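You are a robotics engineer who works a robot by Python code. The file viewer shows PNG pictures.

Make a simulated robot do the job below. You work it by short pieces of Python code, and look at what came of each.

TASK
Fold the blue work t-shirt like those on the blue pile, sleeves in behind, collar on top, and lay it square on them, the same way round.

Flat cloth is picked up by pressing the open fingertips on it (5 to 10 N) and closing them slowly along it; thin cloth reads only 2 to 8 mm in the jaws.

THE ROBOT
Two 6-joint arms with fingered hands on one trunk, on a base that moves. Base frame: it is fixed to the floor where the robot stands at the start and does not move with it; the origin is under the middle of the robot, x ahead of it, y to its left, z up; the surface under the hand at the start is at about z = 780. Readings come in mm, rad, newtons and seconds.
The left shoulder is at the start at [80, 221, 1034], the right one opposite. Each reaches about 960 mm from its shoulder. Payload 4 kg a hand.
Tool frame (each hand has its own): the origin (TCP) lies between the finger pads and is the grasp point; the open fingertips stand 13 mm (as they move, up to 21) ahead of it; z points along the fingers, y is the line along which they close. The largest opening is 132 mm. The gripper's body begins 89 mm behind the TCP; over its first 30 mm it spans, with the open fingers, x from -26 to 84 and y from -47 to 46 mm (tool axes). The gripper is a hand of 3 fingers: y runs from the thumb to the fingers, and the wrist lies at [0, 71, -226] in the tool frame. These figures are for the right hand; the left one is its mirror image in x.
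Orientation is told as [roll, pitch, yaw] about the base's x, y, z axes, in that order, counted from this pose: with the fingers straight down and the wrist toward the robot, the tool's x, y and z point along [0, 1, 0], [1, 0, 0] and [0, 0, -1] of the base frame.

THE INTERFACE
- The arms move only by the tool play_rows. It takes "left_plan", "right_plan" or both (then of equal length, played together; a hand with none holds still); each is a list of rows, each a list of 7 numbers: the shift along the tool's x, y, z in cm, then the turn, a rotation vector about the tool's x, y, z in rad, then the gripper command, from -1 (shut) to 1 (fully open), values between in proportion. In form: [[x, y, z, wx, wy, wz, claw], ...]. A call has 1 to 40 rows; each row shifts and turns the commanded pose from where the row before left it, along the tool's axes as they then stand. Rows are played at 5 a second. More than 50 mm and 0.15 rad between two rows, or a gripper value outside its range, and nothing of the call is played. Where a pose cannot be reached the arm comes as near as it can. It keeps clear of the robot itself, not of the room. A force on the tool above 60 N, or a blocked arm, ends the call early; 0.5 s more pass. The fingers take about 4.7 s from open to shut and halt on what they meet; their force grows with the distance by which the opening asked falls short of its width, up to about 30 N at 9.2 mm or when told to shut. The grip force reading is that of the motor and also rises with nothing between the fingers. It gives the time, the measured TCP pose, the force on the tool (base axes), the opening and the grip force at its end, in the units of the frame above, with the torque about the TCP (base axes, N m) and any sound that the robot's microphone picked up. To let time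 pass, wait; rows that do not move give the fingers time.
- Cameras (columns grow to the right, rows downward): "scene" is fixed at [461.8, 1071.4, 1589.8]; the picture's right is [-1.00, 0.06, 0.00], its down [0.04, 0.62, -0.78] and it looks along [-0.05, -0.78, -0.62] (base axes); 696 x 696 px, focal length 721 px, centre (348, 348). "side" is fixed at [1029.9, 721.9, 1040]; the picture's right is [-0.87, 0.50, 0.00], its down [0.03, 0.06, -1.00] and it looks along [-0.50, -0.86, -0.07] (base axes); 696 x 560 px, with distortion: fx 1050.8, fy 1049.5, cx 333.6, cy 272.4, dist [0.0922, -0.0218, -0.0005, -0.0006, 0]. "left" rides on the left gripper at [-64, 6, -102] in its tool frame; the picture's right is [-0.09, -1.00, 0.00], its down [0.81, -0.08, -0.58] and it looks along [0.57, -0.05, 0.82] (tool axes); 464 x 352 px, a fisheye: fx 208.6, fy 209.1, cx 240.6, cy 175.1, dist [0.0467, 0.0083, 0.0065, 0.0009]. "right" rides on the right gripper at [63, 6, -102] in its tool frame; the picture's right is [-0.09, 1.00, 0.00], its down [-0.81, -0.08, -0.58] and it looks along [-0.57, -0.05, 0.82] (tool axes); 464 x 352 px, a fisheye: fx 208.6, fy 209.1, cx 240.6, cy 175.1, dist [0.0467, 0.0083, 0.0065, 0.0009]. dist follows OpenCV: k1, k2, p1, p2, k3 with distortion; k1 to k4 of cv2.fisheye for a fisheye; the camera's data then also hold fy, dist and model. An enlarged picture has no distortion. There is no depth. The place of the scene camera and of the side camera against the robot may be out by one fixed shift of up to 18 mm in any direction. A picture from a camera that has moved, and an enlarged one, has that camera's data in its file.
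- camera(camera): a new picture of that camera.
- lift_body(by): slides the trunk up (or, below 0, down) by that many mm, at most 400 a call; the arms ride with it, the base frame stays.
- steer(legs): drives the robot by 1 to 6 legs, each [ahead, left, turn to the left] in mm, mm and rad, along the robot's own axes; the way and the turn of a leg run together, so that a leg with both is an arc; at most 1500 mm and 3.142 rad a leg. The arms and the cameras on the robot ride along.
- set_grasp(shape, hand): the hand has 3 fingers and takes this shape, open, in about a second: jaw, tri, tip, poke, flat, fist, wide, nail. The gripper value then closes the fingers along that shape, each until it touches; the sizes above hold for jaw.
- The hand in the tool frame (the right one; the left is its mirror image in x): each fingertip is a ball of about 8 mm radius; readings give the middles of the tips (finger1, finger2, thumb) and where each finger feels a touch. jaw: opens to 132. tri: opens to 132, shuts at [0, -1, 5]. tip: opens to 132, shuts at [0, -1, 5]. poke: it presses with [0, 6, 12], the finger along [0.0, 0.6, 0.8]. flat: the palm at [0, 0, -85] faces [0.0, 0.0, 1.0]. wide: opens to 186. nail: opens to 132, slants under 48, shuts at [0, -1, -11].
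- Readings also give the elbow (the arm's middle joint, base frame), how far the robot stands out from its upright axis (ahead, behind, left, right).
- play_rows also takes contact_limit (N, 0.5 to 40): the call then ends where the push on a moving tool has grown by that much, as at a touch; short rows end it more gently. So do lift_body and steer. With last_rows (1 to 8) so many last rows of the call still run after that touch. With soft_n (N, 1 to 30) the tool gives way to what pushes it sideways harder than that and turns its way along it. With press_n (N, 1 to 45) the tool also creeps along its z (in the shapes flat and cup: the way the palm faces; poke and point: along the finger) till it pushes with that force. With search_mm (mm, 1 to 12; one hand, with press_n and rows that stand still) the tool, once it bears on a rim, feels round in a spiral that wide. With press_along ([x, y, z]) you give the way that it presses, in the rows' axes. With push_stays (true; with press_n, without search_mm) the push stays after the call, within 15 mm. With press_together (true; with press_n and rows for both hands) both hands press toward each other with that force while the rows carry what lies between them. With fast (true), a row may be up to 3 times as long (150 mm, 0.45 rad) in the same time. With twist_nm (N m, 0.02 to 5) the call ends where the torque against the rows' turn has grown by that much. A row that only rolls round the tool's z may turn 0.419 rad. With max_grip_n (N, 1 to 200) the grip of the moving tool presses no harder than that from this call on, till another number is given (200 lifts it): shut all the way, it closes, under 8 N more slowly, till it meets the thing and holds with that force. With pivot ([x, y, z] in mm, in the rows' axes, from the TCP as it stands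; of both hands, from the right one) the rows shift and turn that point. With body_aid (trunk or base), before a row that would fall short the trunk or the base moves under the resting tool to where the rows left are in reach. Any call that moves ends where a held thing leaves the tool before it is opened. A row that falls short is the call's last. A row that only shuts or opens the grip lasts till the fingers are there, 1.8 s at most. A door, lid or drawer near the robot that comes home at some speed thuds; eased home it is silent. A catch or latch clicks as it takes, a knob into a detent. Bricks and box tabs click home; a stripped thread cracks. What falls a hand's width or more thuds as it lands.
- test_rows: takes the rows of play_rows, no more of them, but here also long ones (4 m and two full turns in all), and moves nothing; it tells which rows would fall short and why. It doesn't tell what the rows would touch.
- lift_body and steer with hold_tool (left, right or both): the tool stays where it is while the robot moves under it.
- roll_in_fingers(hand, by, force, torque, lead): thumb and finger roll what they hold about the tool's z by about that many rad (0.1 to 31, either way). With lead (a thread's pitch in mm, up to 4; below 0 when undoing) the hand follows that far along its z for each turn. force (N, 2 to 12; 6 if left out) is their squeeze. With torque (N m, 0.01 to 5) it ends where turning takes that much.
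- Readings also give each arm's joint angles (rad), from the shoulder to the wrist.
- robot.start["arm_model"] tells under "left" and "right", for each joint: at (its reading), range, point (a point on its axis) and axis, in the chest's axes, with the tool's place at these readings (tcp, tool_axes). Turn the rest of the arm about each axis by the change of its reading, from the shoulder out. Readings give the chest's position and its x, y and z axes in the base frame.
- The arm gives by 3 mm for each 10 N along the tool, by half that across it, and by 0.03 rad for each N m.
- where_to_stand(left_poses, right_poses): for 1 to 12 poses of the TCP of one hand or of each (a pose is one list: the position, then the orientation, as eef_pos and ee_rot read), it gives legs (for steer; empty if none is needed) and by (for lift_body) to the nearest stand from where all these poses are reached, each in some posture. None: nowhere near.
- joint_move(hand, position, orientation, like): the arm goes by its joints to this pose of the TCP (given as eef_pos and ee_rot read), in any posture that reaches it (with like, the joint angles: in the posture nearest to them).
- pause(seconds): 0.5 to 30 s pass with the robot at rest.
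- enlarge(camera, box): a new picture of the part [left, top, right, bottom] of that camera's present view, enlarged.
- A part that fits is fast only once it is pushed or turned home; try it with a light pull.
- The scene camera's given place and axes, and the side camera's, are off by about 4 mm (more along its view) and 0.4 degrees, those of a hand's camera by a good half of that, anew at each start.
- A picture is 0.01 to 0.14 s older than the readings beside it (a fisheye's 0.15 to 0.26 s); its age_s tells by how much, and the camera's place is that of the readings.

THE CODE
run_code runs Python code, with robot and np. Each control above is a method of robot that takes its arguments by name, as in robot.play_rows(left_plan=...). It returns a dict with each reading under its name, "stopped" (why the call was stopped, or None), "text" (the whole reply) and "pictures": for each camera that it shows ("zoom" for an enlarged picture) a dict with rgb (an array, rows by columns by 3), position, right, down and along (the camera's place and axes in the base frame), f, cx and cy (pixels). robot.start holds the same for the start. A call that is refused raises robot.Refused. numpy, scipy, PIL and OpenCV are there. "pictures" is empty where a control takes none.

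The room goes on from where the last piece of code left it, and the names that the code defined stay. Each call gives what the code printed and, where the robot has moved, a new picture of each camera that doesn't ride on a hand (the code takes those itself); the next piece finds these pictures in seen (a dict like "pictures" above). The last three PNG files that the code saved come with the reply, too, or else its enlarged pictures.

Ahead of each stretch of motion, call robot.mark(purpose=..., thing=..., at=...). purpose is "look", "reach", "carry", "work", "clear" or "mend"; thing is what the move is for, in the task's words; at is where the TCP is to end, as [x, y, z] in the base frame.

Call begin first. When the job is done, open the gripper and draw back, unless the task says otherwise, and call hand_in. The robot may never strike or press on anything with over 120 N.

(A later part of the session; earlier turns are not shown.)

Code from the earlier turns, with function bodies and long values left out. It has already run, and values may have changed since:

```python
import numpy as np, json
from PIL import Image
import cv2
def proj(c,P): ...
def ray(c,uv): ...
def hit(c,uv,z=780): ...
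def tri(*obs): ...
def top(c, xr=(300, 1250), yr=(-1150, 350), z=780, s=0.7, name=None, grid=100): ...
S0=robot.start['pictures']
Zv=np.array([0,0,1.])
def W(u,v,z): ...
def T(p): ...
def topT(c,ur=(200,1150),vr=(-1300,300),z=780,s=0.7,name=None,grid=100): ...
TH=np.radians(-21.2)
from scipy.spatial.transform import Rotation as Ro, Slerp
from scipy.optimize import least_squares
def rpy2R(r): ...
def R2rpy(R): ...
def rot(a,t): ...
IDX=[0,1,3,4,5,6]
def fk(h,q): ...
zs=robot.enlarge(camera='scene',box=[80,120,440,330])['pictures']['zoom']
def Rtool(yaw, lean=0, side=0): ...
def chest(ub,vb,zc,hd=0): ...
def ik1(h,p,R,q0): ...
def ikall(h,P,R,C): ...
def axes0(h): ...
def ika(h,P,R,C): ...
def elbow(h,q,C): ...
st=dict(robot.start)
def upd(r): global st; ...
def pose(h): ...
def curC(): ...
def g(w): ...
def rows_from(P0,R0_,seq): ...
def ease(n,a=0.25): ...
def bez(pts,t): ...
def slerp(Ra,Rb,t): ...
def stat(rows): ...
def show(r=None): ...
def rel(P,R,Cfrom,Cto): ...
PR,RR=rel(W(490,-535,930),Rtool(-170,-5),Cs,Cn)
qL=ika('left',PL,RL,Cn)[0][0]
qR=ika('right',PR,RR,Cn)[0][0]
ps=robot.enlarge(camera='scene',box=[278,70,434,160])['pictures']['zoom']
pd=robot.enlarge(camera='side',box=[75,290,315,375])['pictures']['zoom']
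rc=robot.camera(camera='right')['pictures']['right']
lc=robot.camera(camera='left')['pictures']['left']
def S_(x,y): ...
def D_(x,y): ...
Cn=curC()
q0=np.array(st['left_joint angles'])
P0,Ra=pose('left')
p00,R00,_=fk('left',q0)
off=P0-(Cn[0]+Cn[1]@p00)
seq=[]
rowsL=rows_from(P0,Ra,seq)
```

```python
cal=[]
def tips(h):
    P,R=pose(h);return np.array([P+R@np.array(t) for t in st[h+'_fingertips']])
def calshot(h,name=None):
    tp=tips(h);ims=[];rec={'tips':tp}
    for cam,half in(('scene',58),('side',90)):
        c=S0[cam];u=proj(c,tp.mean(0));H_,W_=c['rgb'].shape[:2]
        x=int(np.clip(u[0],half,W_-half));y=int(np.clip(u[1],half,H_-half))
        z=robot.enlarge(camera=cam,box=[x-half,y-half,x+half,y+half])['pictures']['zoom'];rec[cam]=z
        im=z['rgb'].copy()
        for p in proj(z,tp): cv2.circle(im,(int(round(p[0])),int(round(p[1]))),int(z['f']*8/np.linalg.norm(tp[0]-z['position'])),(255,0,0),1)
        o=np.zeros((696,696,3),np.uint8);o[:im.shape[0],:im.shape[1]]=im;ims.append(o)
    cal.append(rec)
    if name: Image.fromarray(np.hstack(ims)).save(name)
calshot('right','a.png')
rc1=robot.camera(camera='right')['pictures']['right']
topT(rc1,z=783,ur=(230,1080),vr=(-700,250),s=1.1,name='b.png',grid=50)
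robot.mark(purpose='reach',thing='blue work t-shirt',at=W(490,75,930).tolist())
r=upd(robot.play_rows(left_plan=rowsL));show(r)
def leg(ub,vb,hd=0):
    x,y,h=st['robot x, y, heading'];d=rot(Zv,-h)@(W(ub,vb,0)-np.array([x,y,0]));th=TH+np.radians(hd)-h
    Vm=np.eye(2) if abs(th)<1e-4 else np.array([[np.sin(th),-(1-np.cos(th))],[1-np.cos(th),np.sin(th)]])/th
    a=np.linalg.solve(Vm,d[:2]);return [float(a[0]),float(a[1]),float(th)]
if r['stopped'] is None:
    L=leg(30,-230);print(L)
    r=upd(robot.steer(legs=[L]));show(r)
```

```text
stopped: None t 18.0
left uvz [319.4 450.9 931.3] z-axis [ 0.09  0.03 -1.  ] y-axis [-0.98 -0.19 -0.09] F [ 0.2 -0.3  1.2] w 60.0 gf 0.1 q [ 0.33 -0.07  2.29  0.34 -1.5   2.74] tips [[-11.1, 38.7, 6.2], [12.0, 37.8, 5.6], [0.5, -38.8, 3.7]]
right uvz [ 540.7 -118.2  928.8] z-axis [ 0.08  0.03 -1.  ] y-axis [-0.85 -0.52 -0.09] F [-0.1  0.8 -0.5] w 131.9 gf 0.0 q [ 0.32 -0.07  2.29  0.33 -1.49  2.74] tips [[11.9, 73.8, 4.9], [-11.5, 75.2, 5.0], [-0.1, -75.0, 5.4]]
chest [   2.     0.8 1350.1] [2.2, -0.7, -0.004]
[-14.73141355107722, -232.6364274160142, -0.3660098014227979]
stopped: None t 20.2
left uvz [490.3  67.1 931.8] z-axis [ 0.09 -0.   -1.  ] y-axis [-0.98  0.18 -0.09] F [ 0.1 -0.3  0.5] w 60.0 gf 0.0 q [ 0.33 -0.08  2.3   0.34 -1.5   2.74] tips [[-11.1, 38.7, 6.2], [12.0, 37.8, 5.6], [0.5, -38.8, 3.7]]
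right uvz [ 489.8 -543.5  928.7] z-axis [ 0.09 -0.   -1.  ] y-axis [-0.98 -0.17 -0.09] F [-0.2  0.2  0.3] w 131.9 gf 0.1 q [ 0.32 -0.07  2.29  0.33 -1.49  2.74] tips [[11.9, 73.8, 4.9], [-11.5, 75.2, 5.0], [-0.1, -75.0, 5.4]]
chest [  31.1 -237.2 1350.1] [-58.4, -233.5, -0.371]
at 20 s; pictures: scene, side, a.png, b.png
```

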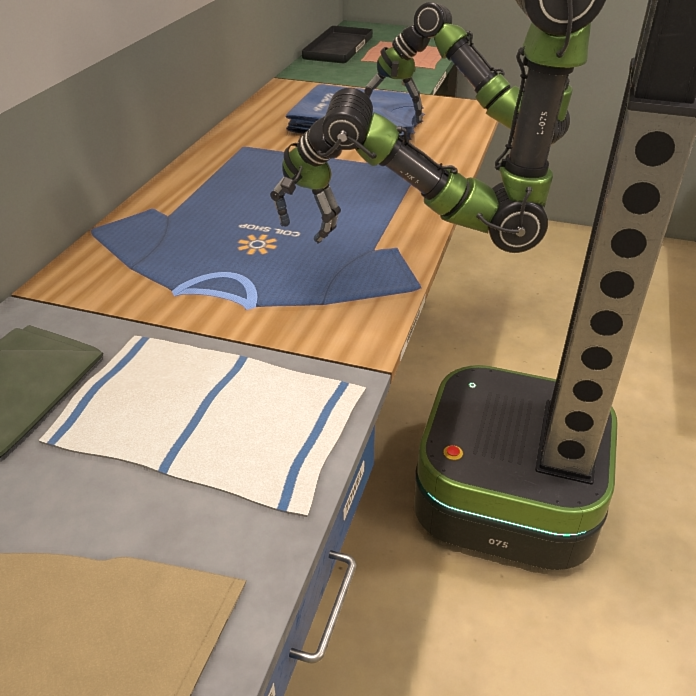

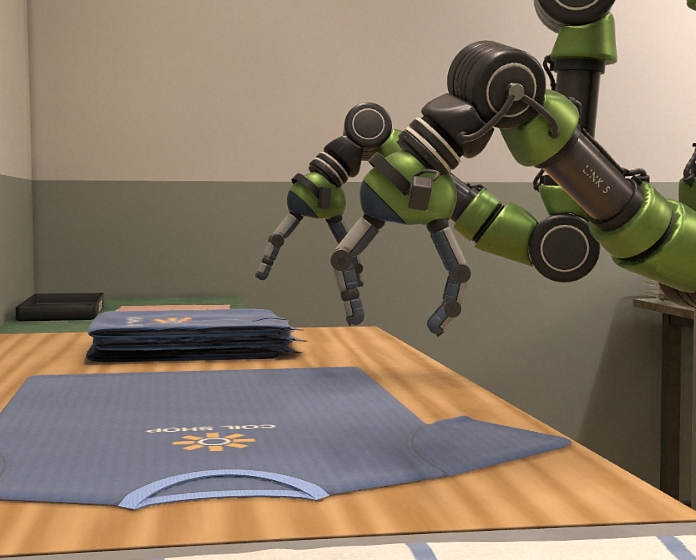

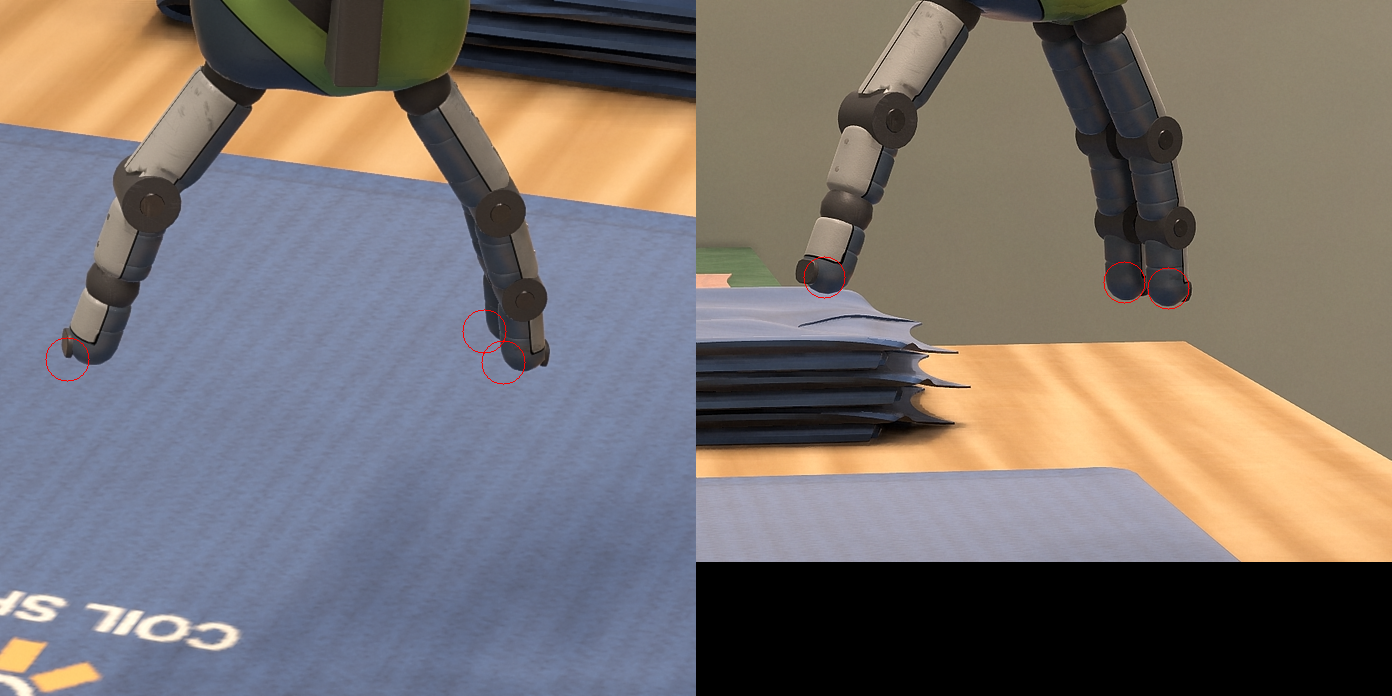

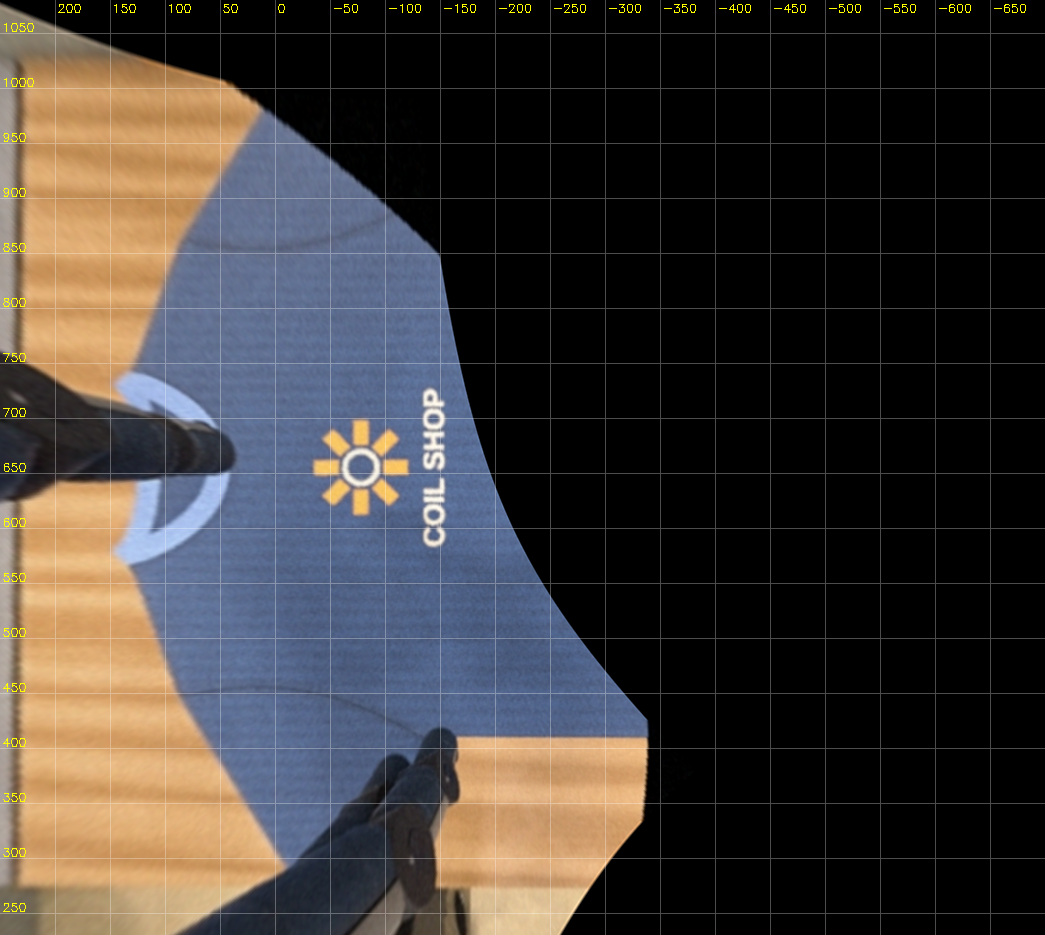

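```python
calshot('left','a1.png');calshot('right','a2.png')
Image.fromarray(np.vstack([np.array(Image.open('a1.png')),np.array(Image.open('a2.png'))])).save('a.png')
lc2=robot.camera(camera='left')['pictures']['left'];rc2=robot.camera(camera='right')['pictures']['right']
topT(lc2,z=783,ur=(230,1080),vr=(-700,250),s=1.1,name='b.png',grid=50)
topT(rc2,z=783,ur=(230,1080),vr=(-700,250),s=1.1,name='c.png',grid=50)
```

```text
at 20 s; pictures: a.png, b.png, c.png
```

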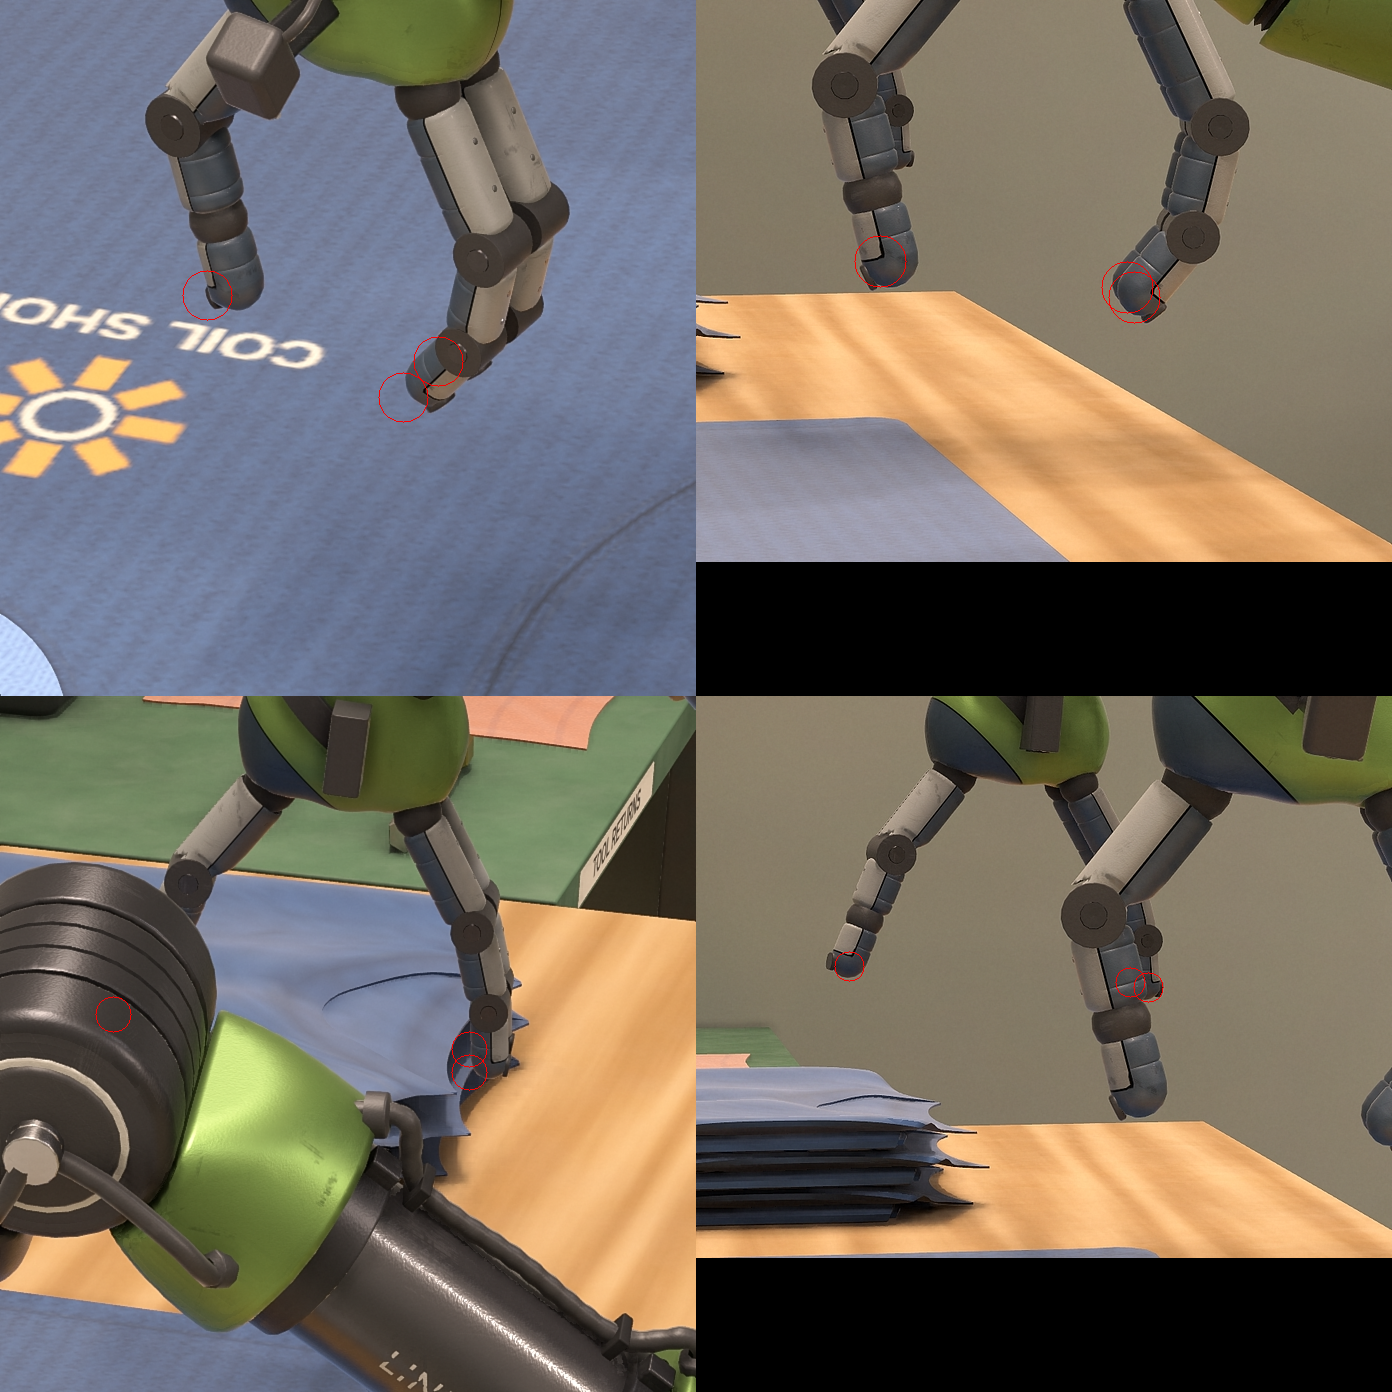

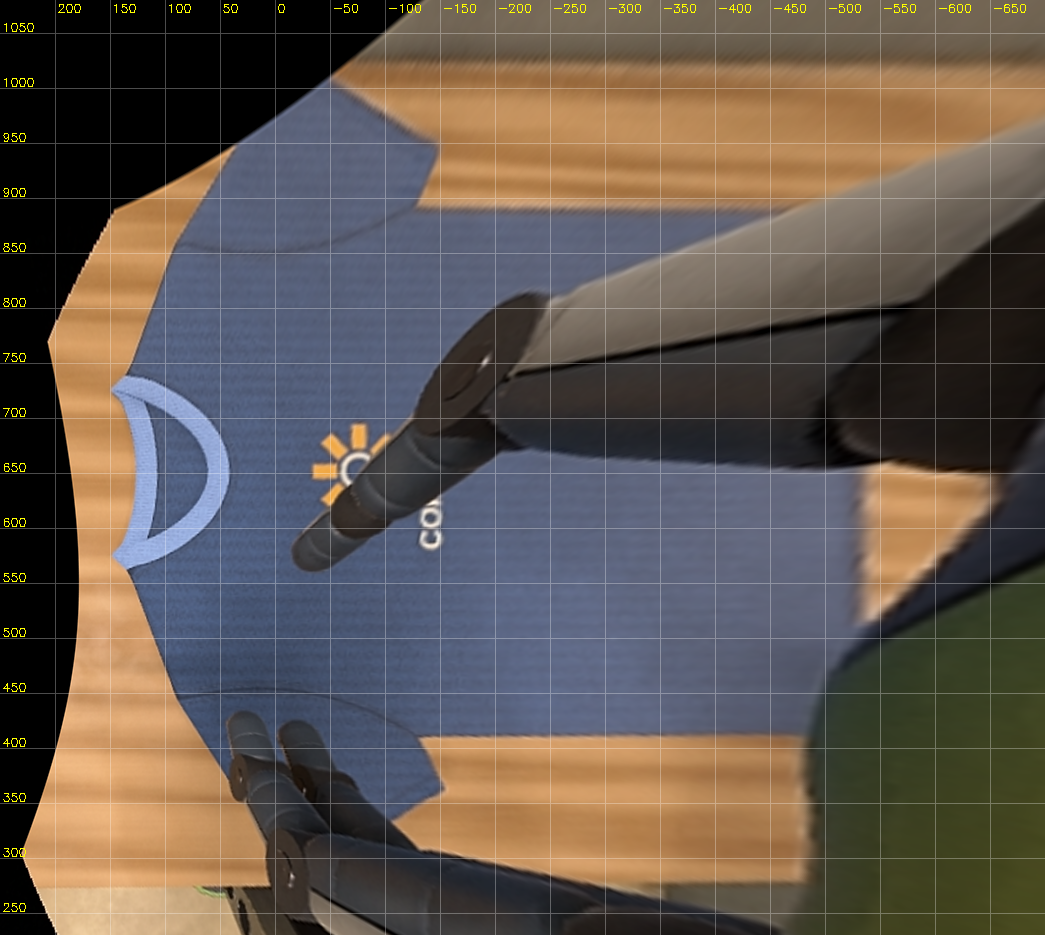

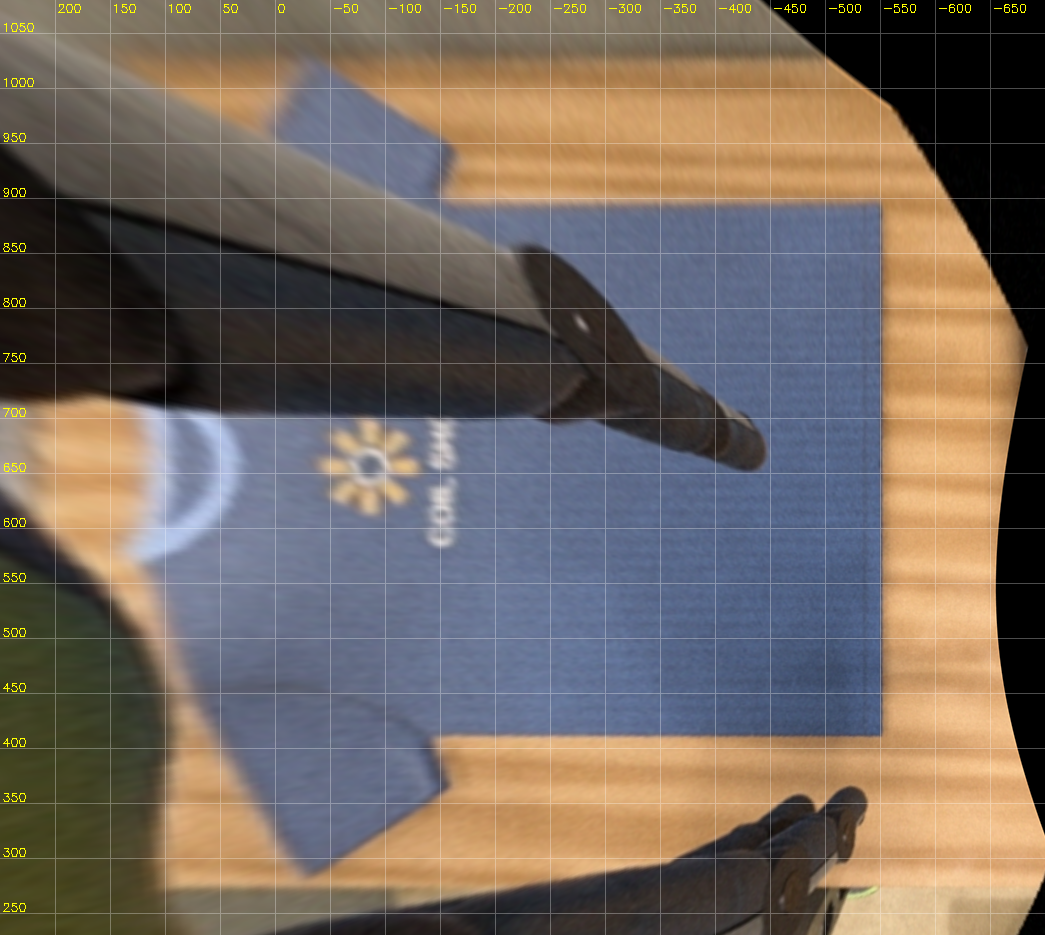

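```python
def fromtop(c,x,y,z=783,s=1.1,u0=1080,v0=250): return proj(c,W(u0-(y+.5)/s,v0-(x+.5)/s,z))
obs=[]
F={'scene':(zs,dict(logo=(375.5,468.5),nf=(116,385),nn=(116,556),an=(434,745),af=(435,194),sn=(463,795),sf=(462,132),hf=(906,194),hn=(904,744),tn=(311,890))),
 'r1':(rc1,dict(logo=(361,467),nf=(115,384),nn=(113,551))),
 'l2':(lc2,dict(logo=(358.5,471),nf=(112,391),nn=(112,555),an=(419,737),af=(416,208),sn=(445,789),sf=(439,146))),
 'r2':(rc2,dict(logo=(370,465),hf=(881,204),hn=(882,736),an=(432,735),sn=(451,787),tn=(307,877),sf=(457,150)))}
own={'scene':'scene','r1':'right','l2':'left','r2':'right'}
for k,(c,fs) in F.items():
    for n,p in fs.items(): obs.append((own[k],c,n,fromtop(c,*p),1.0 if k=='scene' else .6))
obs+= [('side',S0['side'],'logo',np.array([212,441.]),.7),('side',S0['side'],'hf',np.array([28,377.]),1.5),('side',S0['side'],'tn',np.array([571,441.]),1.5)]
for n,a,b in [('p1',(1203,797),(1323,1938)),('p2',(1300,633),(1256,1884)),('p3',(1225,857),(1348,2003)),('p4',(1191,917),(1317,2071))]:
    obs+=[('scene',ps,n,np.array(S_(*a)[1]),1.5),('side',pd,n,np.array(D_(*b)[1]),1.5)]
def near(i,cam,p):
    u=proj(cal[i][cam],cal[i]['tips']);return cal[i]['tips'][np.argmin(np.linalg.norm(u-p,axis=1))]
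fix=[]
for i,cam,a,b in [(0,'scene',(67,359),(93,343)),(0,'scene',(503,362),(522,350)),(0,'side',(128,277),(130,274)),(0,'side',(428,282),(429,280)),(0,'side',(472,288),(472,286)),
   (1,'scene',(208,295),(238,284)),(1,'scene',(403,397),(431,385)),(1,'side',(184,261),(194,260)),(1,'side',(438,297),(443,295)),(2,'side',(153,270),(153,267))]:
    fix.append((cam,cal[i][cam],near(i,cam,np.array(a)),np.array(b,float)))
names=sorted({o[2] for o in obs});cams=['scene','side','left','right']
def corr(c,d):
    A=np.array([c['right'],c['down'],c['along']]).T;A2=A@Ro.from_rotvec(d[3:]).as_matrix()
    return {**c,'position':np.array(c['position'])+A@d[:3],'right':A2[:,0],'down':A2[:,1],'along':A2[:,2]}
X0=np.array([tri(*[(o[1],o[3]) for o in obs if o[2]==n])[0] for n in names])
def res(x):
    D=dict(zip(cams,x[:24].reshape(4,6)));X=dict(zip(names,x[24:].reshape(-1,3)));r=[]
    for cam,c,n,uv,s in obs: r+=list((proj(corr(c,D[cam]),X[n])-uv)/s)
    for cam,c,P,uv in fix: r+=list((proj(corr(c,D[cam]),P)-uv)/3)
    for cam in cams:
        sp,sr=(10,.007) if cam in('scene','side') else (2,.004)
        r+=list(D[cam][:3]/sp)+list(D[cam][3:]/sr)
    return np.array(r)
sol=least_squares(res,np.r_[np.zeros(24),X0.ravel()],x_scale='jac',loss='soft_l1')
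DC=dict(zip(cams,sol.x[:24].reshape(4,6)))
for k in cams: print(k,DC[k][:3],np.degrees(DC[k][3:]))
for n,p in zip(names,sol.x[24:].reshape(-1,3)): print(n,T(p).round(1))
print(np.abs(res(sol.x)).max(),np.sqrt((res(sol.x)**2).mean()))
def cam(name,box=None):
    c=robot.camera(camera=name)['pictures'][name] if box is None else robot.enlarge(camera=name,box=[int(b) for b in box])['pictures']['zoom']
    return corr(c,DC[name])
topT(corr(zs,DC['scene']),ur=(230,1080),vr=(-700,250),s=1.1,z=780,name='a.png',grid=50)
```

```text
scene [-6.67 -4.73 -0.2 ] [-0.34 -0.05 -0.24]
side [-5.96 -0.03  0.65] [-0.05  0.25 -0.15]
left [ 1.93  0.91 -6.85] [0.01 0.05 0.02]
right [ 0.19 -0.1  -4.86] [-0.09 -0.03 -0.17]
af [ 908.1 -135.5  779.7]
an [ 409.  -135.9  781.9]
hf [ 904.6 -551.7  781.8]
hn [ 409.5 -554.2  783.4]
logo [657.7 -79.  783.3]
nf [734.9 151.7 780.7]
nn [579.5 151.5 781.9]
p1 [ 473.9 -739.8  820.8]
p2 [ 476.8 -884.4  820.8]
p3 [ 466.2 -742.7  801.2]
p4 [ 475.6 -740.9  781.2]
sf [ 959.7 -153.3  782.8]
sn [ 362.1 -157.5  784.6]
tn [276.9 -23.4 784. ]
3.4245182528574145 0.588717022309214
at 20 s; pictures: a.png
```

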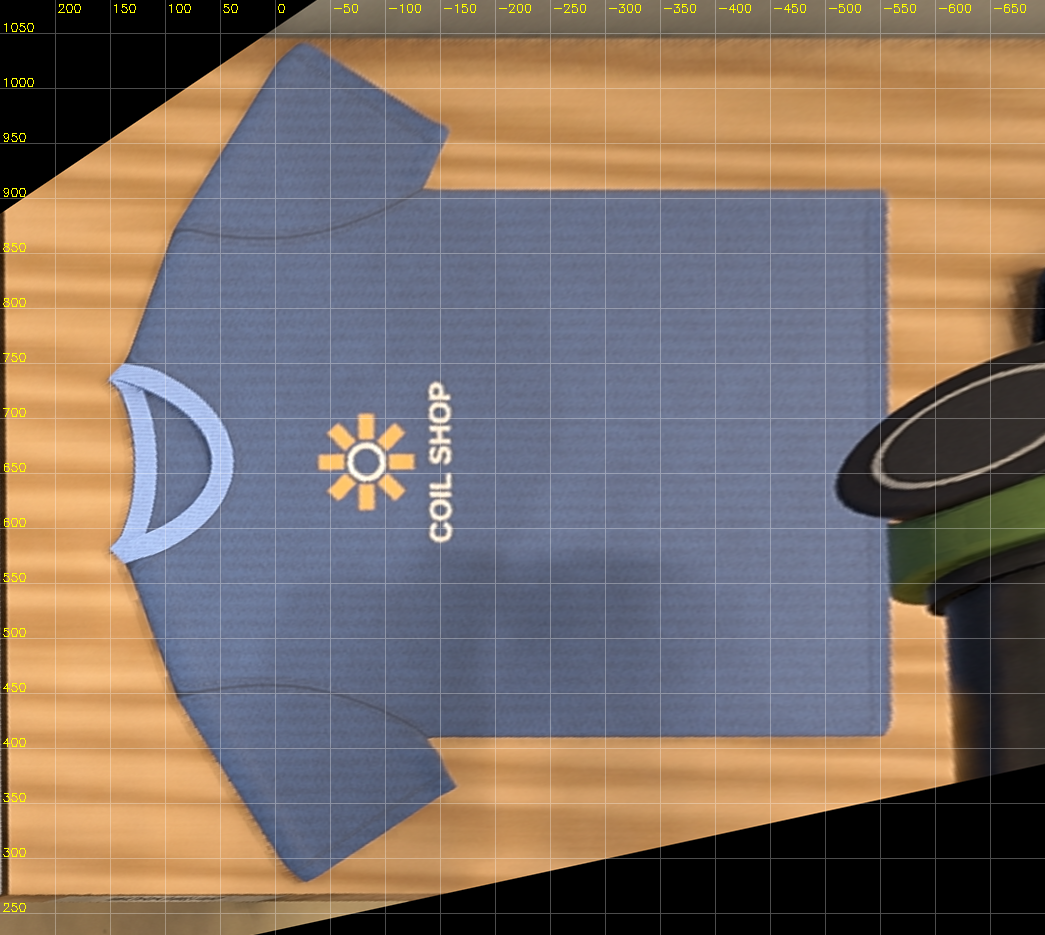

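```python
def seg(h,P1,R1,n,gr,via=(),a=.3,start=None):
    P0,Ra=start if start is not None else pose(h)
    return [(bez([P0,*via,P1],t),slerp(Ra,R1,t),gr) for t in ease(n,a)]
def check(h,seq,C=None):
    C=C or curC();ms=[];qs=[]
    for P,R,_ in seq:
        o=ika(h,P,R,C)
        if not o: return 'UNREACHABLE at %s'%T(P).round()
        ms.append(o[0][1]);qs.append(o[0][0])
    qs=np.array(qs);i=int(np.argmin(ms))
    return 'margin %.2f at row %d q %s maxstep %.2f minelbow %.0f min|j6| %.2f'%(ms[i],i,qs[i][IDX],np.abs(np.diff(qs,axis=0)).max() if len(qs)>1 else 0,min(elbow(h,q,C)[2] for q in qs),np.abs(qs[:,5]).min())
def play(sl=None,sr=None,**kw):
    a={}
    if sl: a['left_plan']=rows_from(*pose('left'),sl)
    if sr: a['right_plan']=rows_from(*pose('right'),sr)
    r=upd(robot.play_rows(**a,**kw));show(r);return r
YL,YR=171,-171
sl=seg('left',W(525.5,72,803),Rtool(YL,1),13,g(60),via=[W(525,72,880)])
sr=seg('right',W(525.5,-520,803),Rtool(YR,1),13,g(60),via=[W(525,-520,880)])
print(check('left',sl),check('right',sr))
robot.mark(purpose='reach',thing='blue work t-shirt, near side',at=W(525.5,72,795).tolist())
r=play(sl,sr)
still=lambda w,n:[[0,0,0,0,0,0,g(w)]]*n
r=upd(robot.play_rows(left_plan=still(60,5),right_plan=still(60,5),press_n=8));show(r);print(r['text'])
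def hands(name='c.png'):
    l=cam('left');rr=cam('right');Image.fromarray(np.hstack([l['rgb'],rr['rgb']])).resize((1392,528),Image.LANCZOS).save(name);return l,rr
hands();
```

```text
margin 0.26 at row 0 q [ 0.32 -0.07  2.29  0.34 -1.49  2.74] maxstep 0.05 minelbow 974 min|j6| 1.22 margin 0.23 at row 7 q [ 0.22 -0.05  2.03  0.25 -1.31  2.78] maxstep 0.04 minelbow 973 min|j6| 1.20
stopped: None t 23.3
left uvz [525.   73.3 802.7] z-axis [-0.02  0.   -1.  ] y-axis [-0.99  0.16  0.02] F [ 0.7 -0.2  1.5] w 60.0 gf 0.0 q [ 0.28 -0.04  1.89  0.29 -1.22  2.69] tips [[-11.1, 38.7, 6.2], [12.0, 37.8, 5.6], [0.5, -38.8, 3.7]]
right uvz [ 525.7 -519.1  803.4] z-axis [-0.02 -0.   -1.  ] y-axis [-0.99 -0.16  0.02] F [-0.6  0.4  0. ] w 59.7 gf 0.1 q [ 0.2  -0.06  1.9   0.24 -1.21  2.77] tips [[12.1, 37.1, 5.0], [-12.4, 36.8, 5.0], [-0.7, -39.0, 3.7]]
chest [  31.5 -235.5 1350.1] [-58.3, -233.4, -0.371]
stopped: None t 24.7
left uvz [525.1  73.1 796.1] z-axis [-0.02  0.   -1.  ] y-axis [-0.99  0.16  0.02] F [ 0.6 -0.4  1.5] w 60.0 gf 0.0 q [ 0.28 -0.04  1.87  0.29 -1.2   2.69] tips [[-11.1, 38.7, 6.2], [12.0, 37.8, 5.6], [0.5, -38.8, 3.7]]
right uvz [ 526.  -518.9  794.7] z-axis [-0.01 -0.   -1.  ] y-axis [-0.99 -0.15  0.01] F [-1.6  0.9  9.2] w 59.7 gf 0.1 q [ 0.2  -0.06  1.88  0.25 -1.18  2.76] tips [[10.9, 38.0, 4.7], [-11.8, 38.2, 5.4], [-0.7, -39.0, 3.7]]
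chest [  30.3 -234.8 1350.3] [-58.3, -233.4, -0.371]
time_s: 24.7
left_eef_pos: [516.0, -121.7, 796.1]
left_ee_rot: [0.0, -0.016, 2.613]
left_force: [0.4, -0.6, 1.5]
left_mean force: [0.46, -0.25, 1.47]
left_moment: [0.08, 0.11, 0.03]
left_grip_width: 60.0
left_gripper_force: 0.0
left_shape: jaw
left_fingertips: [[-11.1, 38.7, 6.2], [12.0, 37.8, 5.6], [0.5, -38.8, 3.7]]
left_joint angles: [0.276, -0.044, 0.0, 1.869, 0.288, -1.203, 2.69]
left_elbow: [118.0, -56.0, 974.0]
right_eef_pos: [302.8, -674.0, 794.7]
right_ee_rot: [0.002, -0.01, 2.927]
right_force: [-1.2, 1.4, 9.2]
right_mean force: [-0.5, 0.42, 3.41]
right_moment: [-0.07, -0.19, -0.04]
right_grip_width: 59.7
right_gripper_force: 0.1
right_shape: jaw
right_fingertips: [[10.9, 38.0, 4.7], [-11.8, 38.2, 5.4], [-0.7, -39.0, 3.7]]
right_joint angles: [0.204, -0.059, 0.0, 1.878, 0.246, -1.175, 2.759]
right_elbow: [-50.0, -474.0, 974.0]
left joints allow a turn about the tool's z of: [1.396, -0.175]
right joints allow a turn about the tool's z of: [0.175, -1.396]
trunk travel left (down, up): [-603.0, 237.0]
robot x, y, heading: [-58.3, -233.4, -0.371]
stands out: [570.0, 290.0, 400.0, 370.0]
chest position: [-56.7, -229.9, 1350.3]
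chest axes: [[0.9316, -0.3636, -0.0007], [0.3636, 0.9316, -0.0005], [0.0009, 0.0002, 1.0]]
at 25 s; pictures: scene, side, c.png
```

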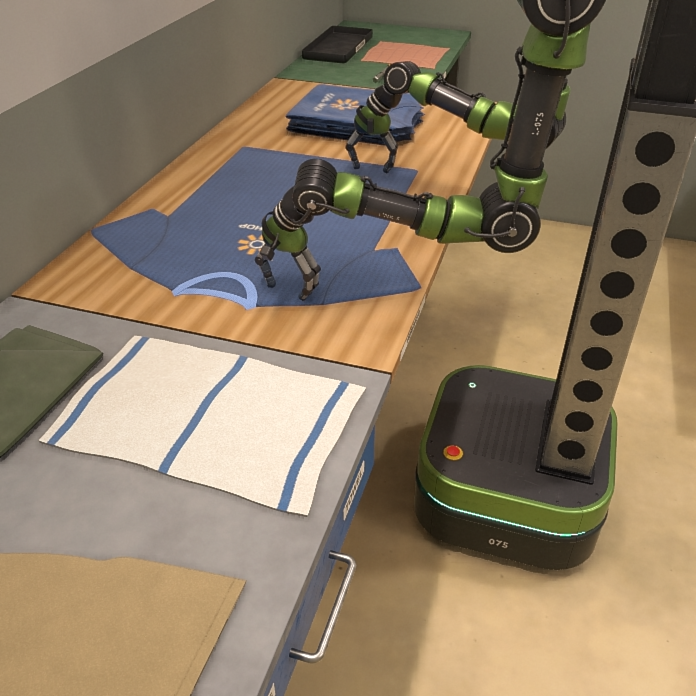

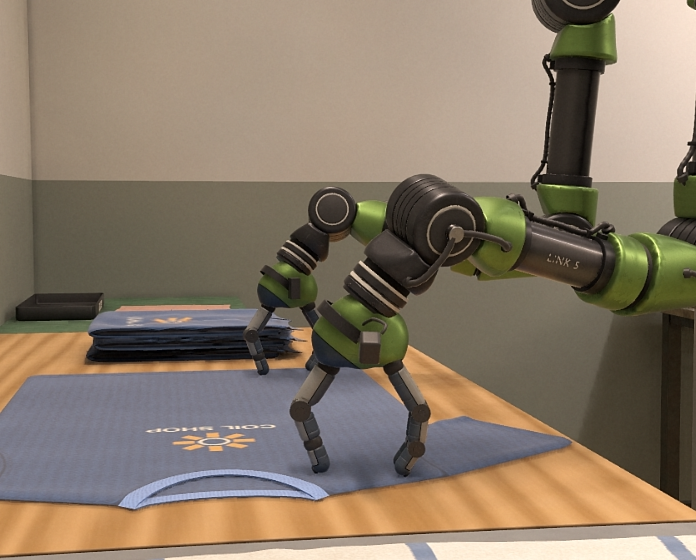

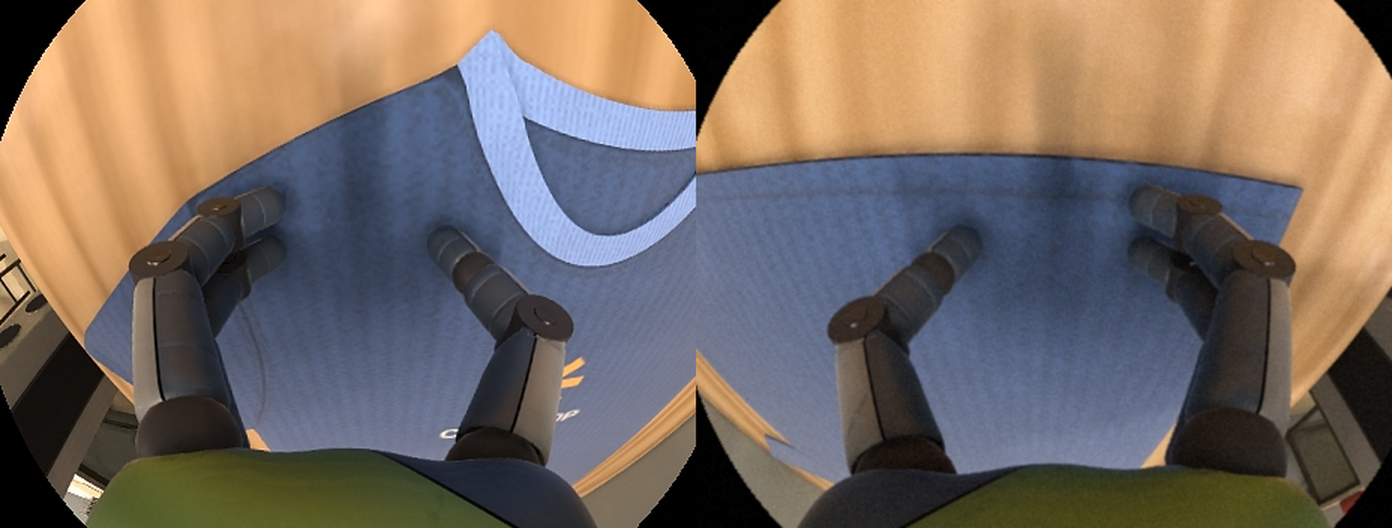

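```python
robot.mark(purpose='work',thing='blue work t-shirt, pinch the near fold line',at=W(525.5,72,794).tolist())
r=upd(robot.play_rows(left_plan=still(60,4),right_plan=still(60,4),press_n=8));show(r)
if st['left_force'][2]>5 and st['right_force'][2]>5:
    cl=[[0,0,0,0,0,0,g(w)] for w in np.arange(55,-1,-5)]+still(0,3)
    r=upd(robot.play_rows(left_plan=cl,right_plan=cl,press_n=8));show(r);print([l for l in r['text'].split('\n') if 'touch' in l or 'mean' in l])
hands();
```

```text
stopped: None t 26.1
left uvz [525.3  73.  794.5] z-axis [-0.01  0.   -1.  ] y-axis [-0.99  0.16  0.01] F [0.8 0.5 7.2] w 60.6 gf 0.0 q [ 0.28 -0.04  1.87  0.29 -1.2   2.69] tips [[-11.6, 37.9, 4.4], [12.0, 38.1, 5.2], [0.5, -38.8, 3.7]]
right uvz [ 526.1 -518.7  795. ] z-axis [-0.02 -0.   -1.  ] y-axis [-0.99 -0.16  0.02] F [-1.1 -1.2  7.9] w 60.0 gf 0.0 q [ 0.2  -0.06  1.88  0.24 -1.18  2.76] tips [[12.2, 37.9, 6.0], [-11.5, 37.7, 6.4], [-0.7, -39.0, 3.7]]
chest [  30.  -235.5 1350.2] [-58.3, -233.4, -0.371]
stopped: None t 32.9
left uvz [524.9  73.2 792.9] z-axis [-0.02  0.   -1.  ] y-axis [-0.99  0.16  0.02] F [ 0.  -0.3  8.5] w 11.6 gf 29.9 q [ 0.28 -0.04  1.86  0.29 -1.2   2.69] tips [[-11.9, 8.6, 2.6], [12.5, 9.0, 3.5], [0.3, -8.7, 2.2]]
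right uvz [ 525.5 -519.1  791.7] z-axis [-0.01 -0.   -1.  ] y-axis [-0.99 -0.16  0.01] F [-1.7  1.9  8.1] w 10.4 gf 29.5 q [ 0.2  -0.06  1.87  0.25 -1.17  2.76] tips [[11.7, 7.0, 2.5], [-12.4, 6.2, 2.7], [-0.4, -6.4, 0.8]]
chest [  29.6 -235.4 1350.2] [-58.3, -233.4, -0.371]
['left_mean force: [0.08, -0.89, 7.65]', 'right_mean force: [-0.44, 1.04, 7.54]']
at 33 s; pictures: scene, side, c.png
```

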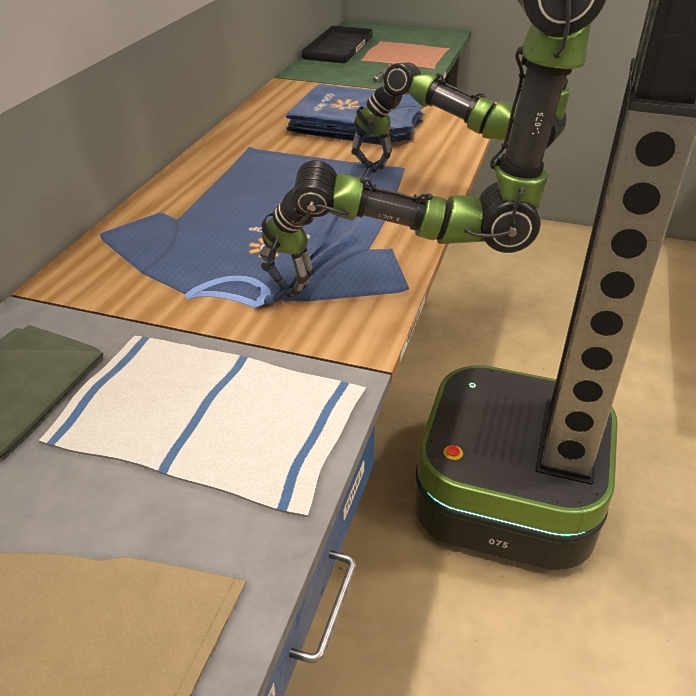

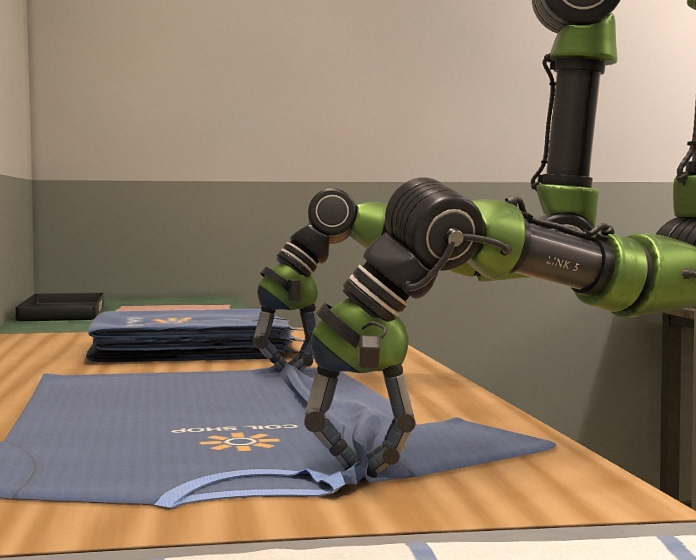

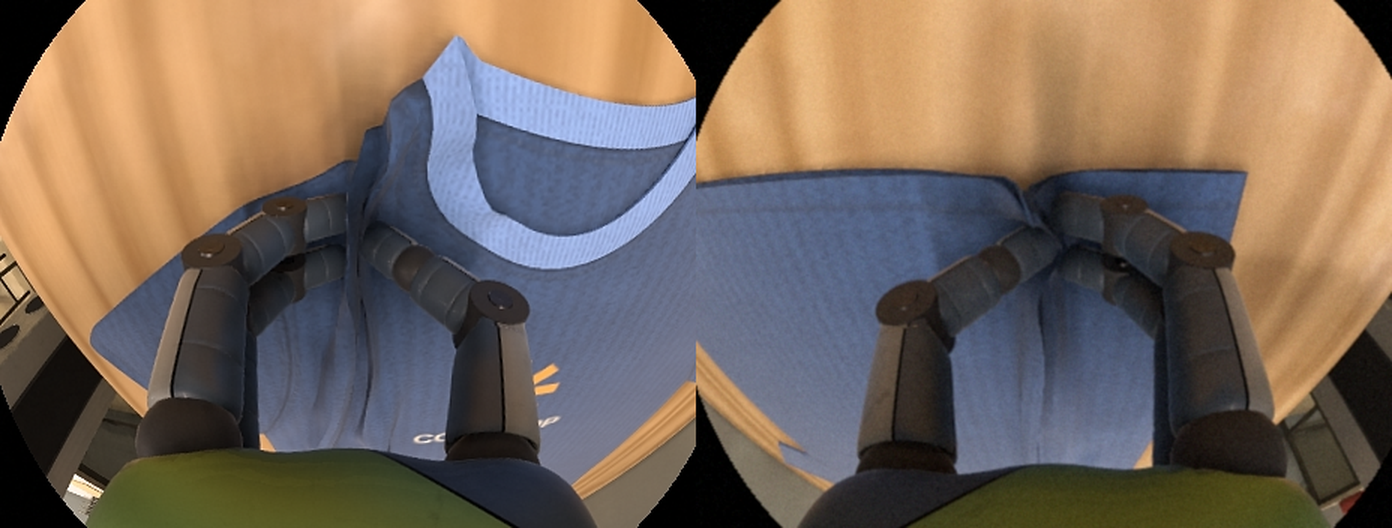

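```python
vL,vR=74.5,-520.5
sl=seg('left',W(740,vL,1025),Rtool(YL,-8),16,-1,via=[W(560,vL,860)])
sr=seg('right',W(740,vR,1025),Rtool(YR,-8),16,-1,via=[W(560,vR,860)])
print(check('left',sl),check('right',sr),stat(rows_from(*pose('left'),sl)))
robot.mark(purpose='work',thing='blue work t-shirt, fold the near side and sleeve under',at=W(740,vL,1025).tolist())
r=play(sl,sr)
hands();
```

```text
margin 0.15 at row 15 q [ 0.19  0.6   1.61  0.24 -1.41  2.85] maxstep 0.08 minelbow 974 min|j6| 1.20 margin 0.11 at row 15 q [ 0.14  0.6   1.62  0.21 -1.4   2.89] maxstep 0.08 minelbow 974 min|j6| 1.17 (16, np.float64(35.3), np.float64(0.014))
stopped: None t 37.2
left uvz [ 740.    75.4 1022.4] z-axis [ 0.14 -0.   -0.99] y-axis [-0.98  0.16 -0.14] F [ 0.1 -2.  -0.2] w 11.6 gf 29.8 q [ 0.19  0.59  1.63  0.25 -1.42  2.85] tips [[-11.9, 8.6, 2.6], [12.5, 9.0, 3.5], [0.1, -10.4, 2.8]]
right uvz [ 741.  -519.9 1020.7] z-axis [ 0.13  0.   -0.99] y-axis [-0.98 -0.16 -0.13] F [-0.4  0.5 -0.8] w 9.9 gf 30.2 q [ 0.14  0.59  1.64  0.21 -1.41  2.89] tips [[11.7, 7.0, 2.5], [-12.4, 6.2, 2.7], [0.3, -7.1, -0.4]]
chest [  34.1 -235.5 1350.1] [-58.3, -233.4, -0.371]
at 38 s; pictures: scene, side, c.png
```

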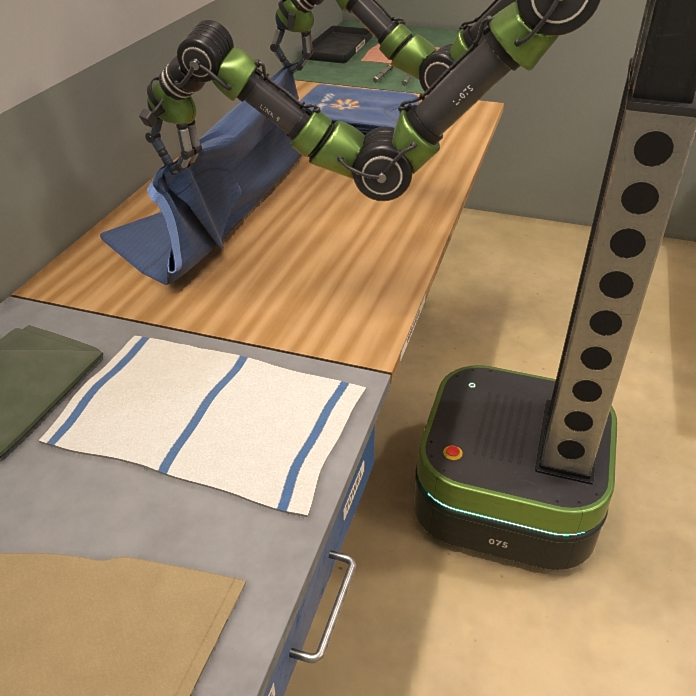

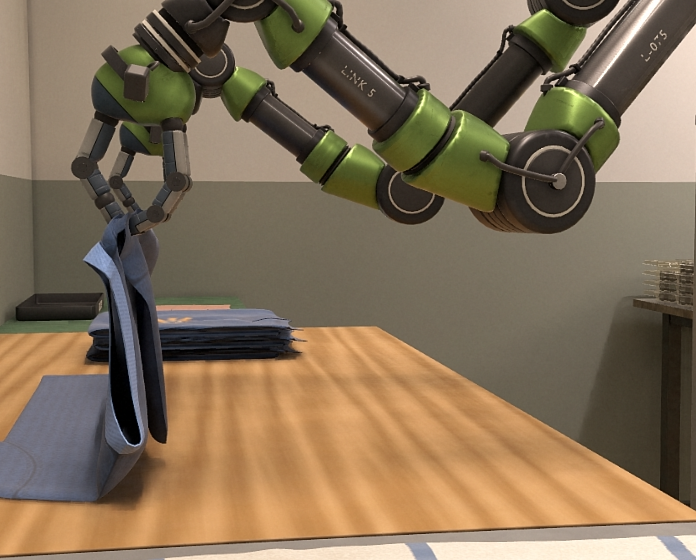

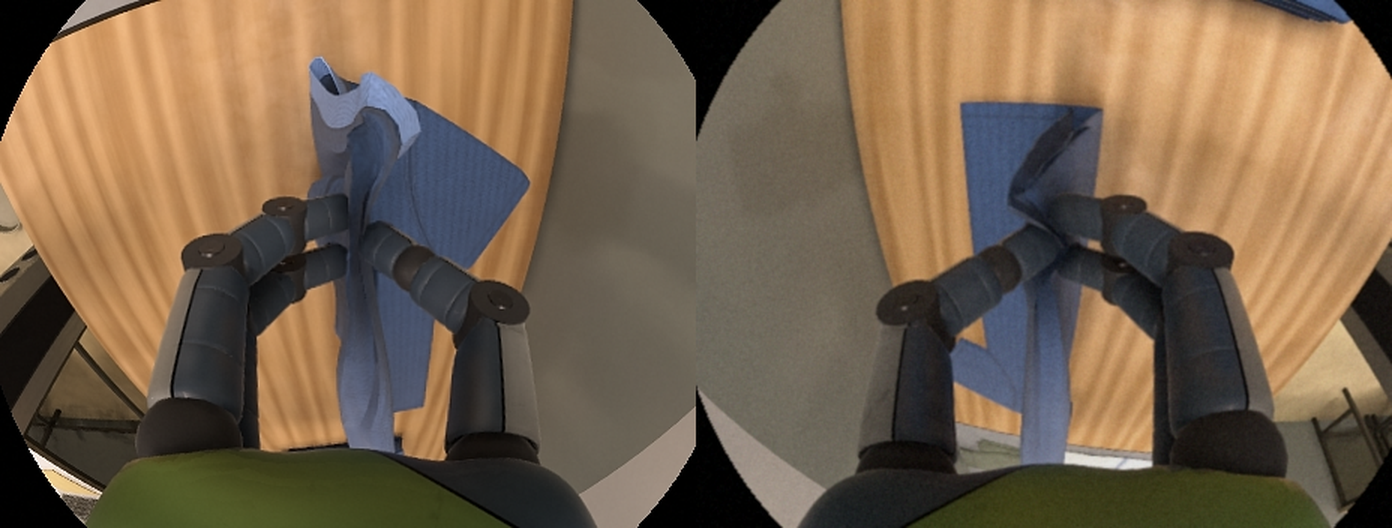

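```python
a=cam('scene',[90,50,340,300]);b=cam('side',[0,190,380,520])
Image.fromarray(a['rgb']).save('a.png');Image.fromarray(b['rgb']).save('b.png')
sc_=corr(S0['scene'],DC['scene']);sd_=corr(S0['side'],DC['side'])
p,e=tri((sc_,(222,248)),(sd_,(165,443)));print(T(p),e)
```

```text
[708.04 -13.52 799.36] [np.float64(1.2275356167657763), np.float64(1.227535616765584)]
at 42 s; pictures: a.png, b.png
```

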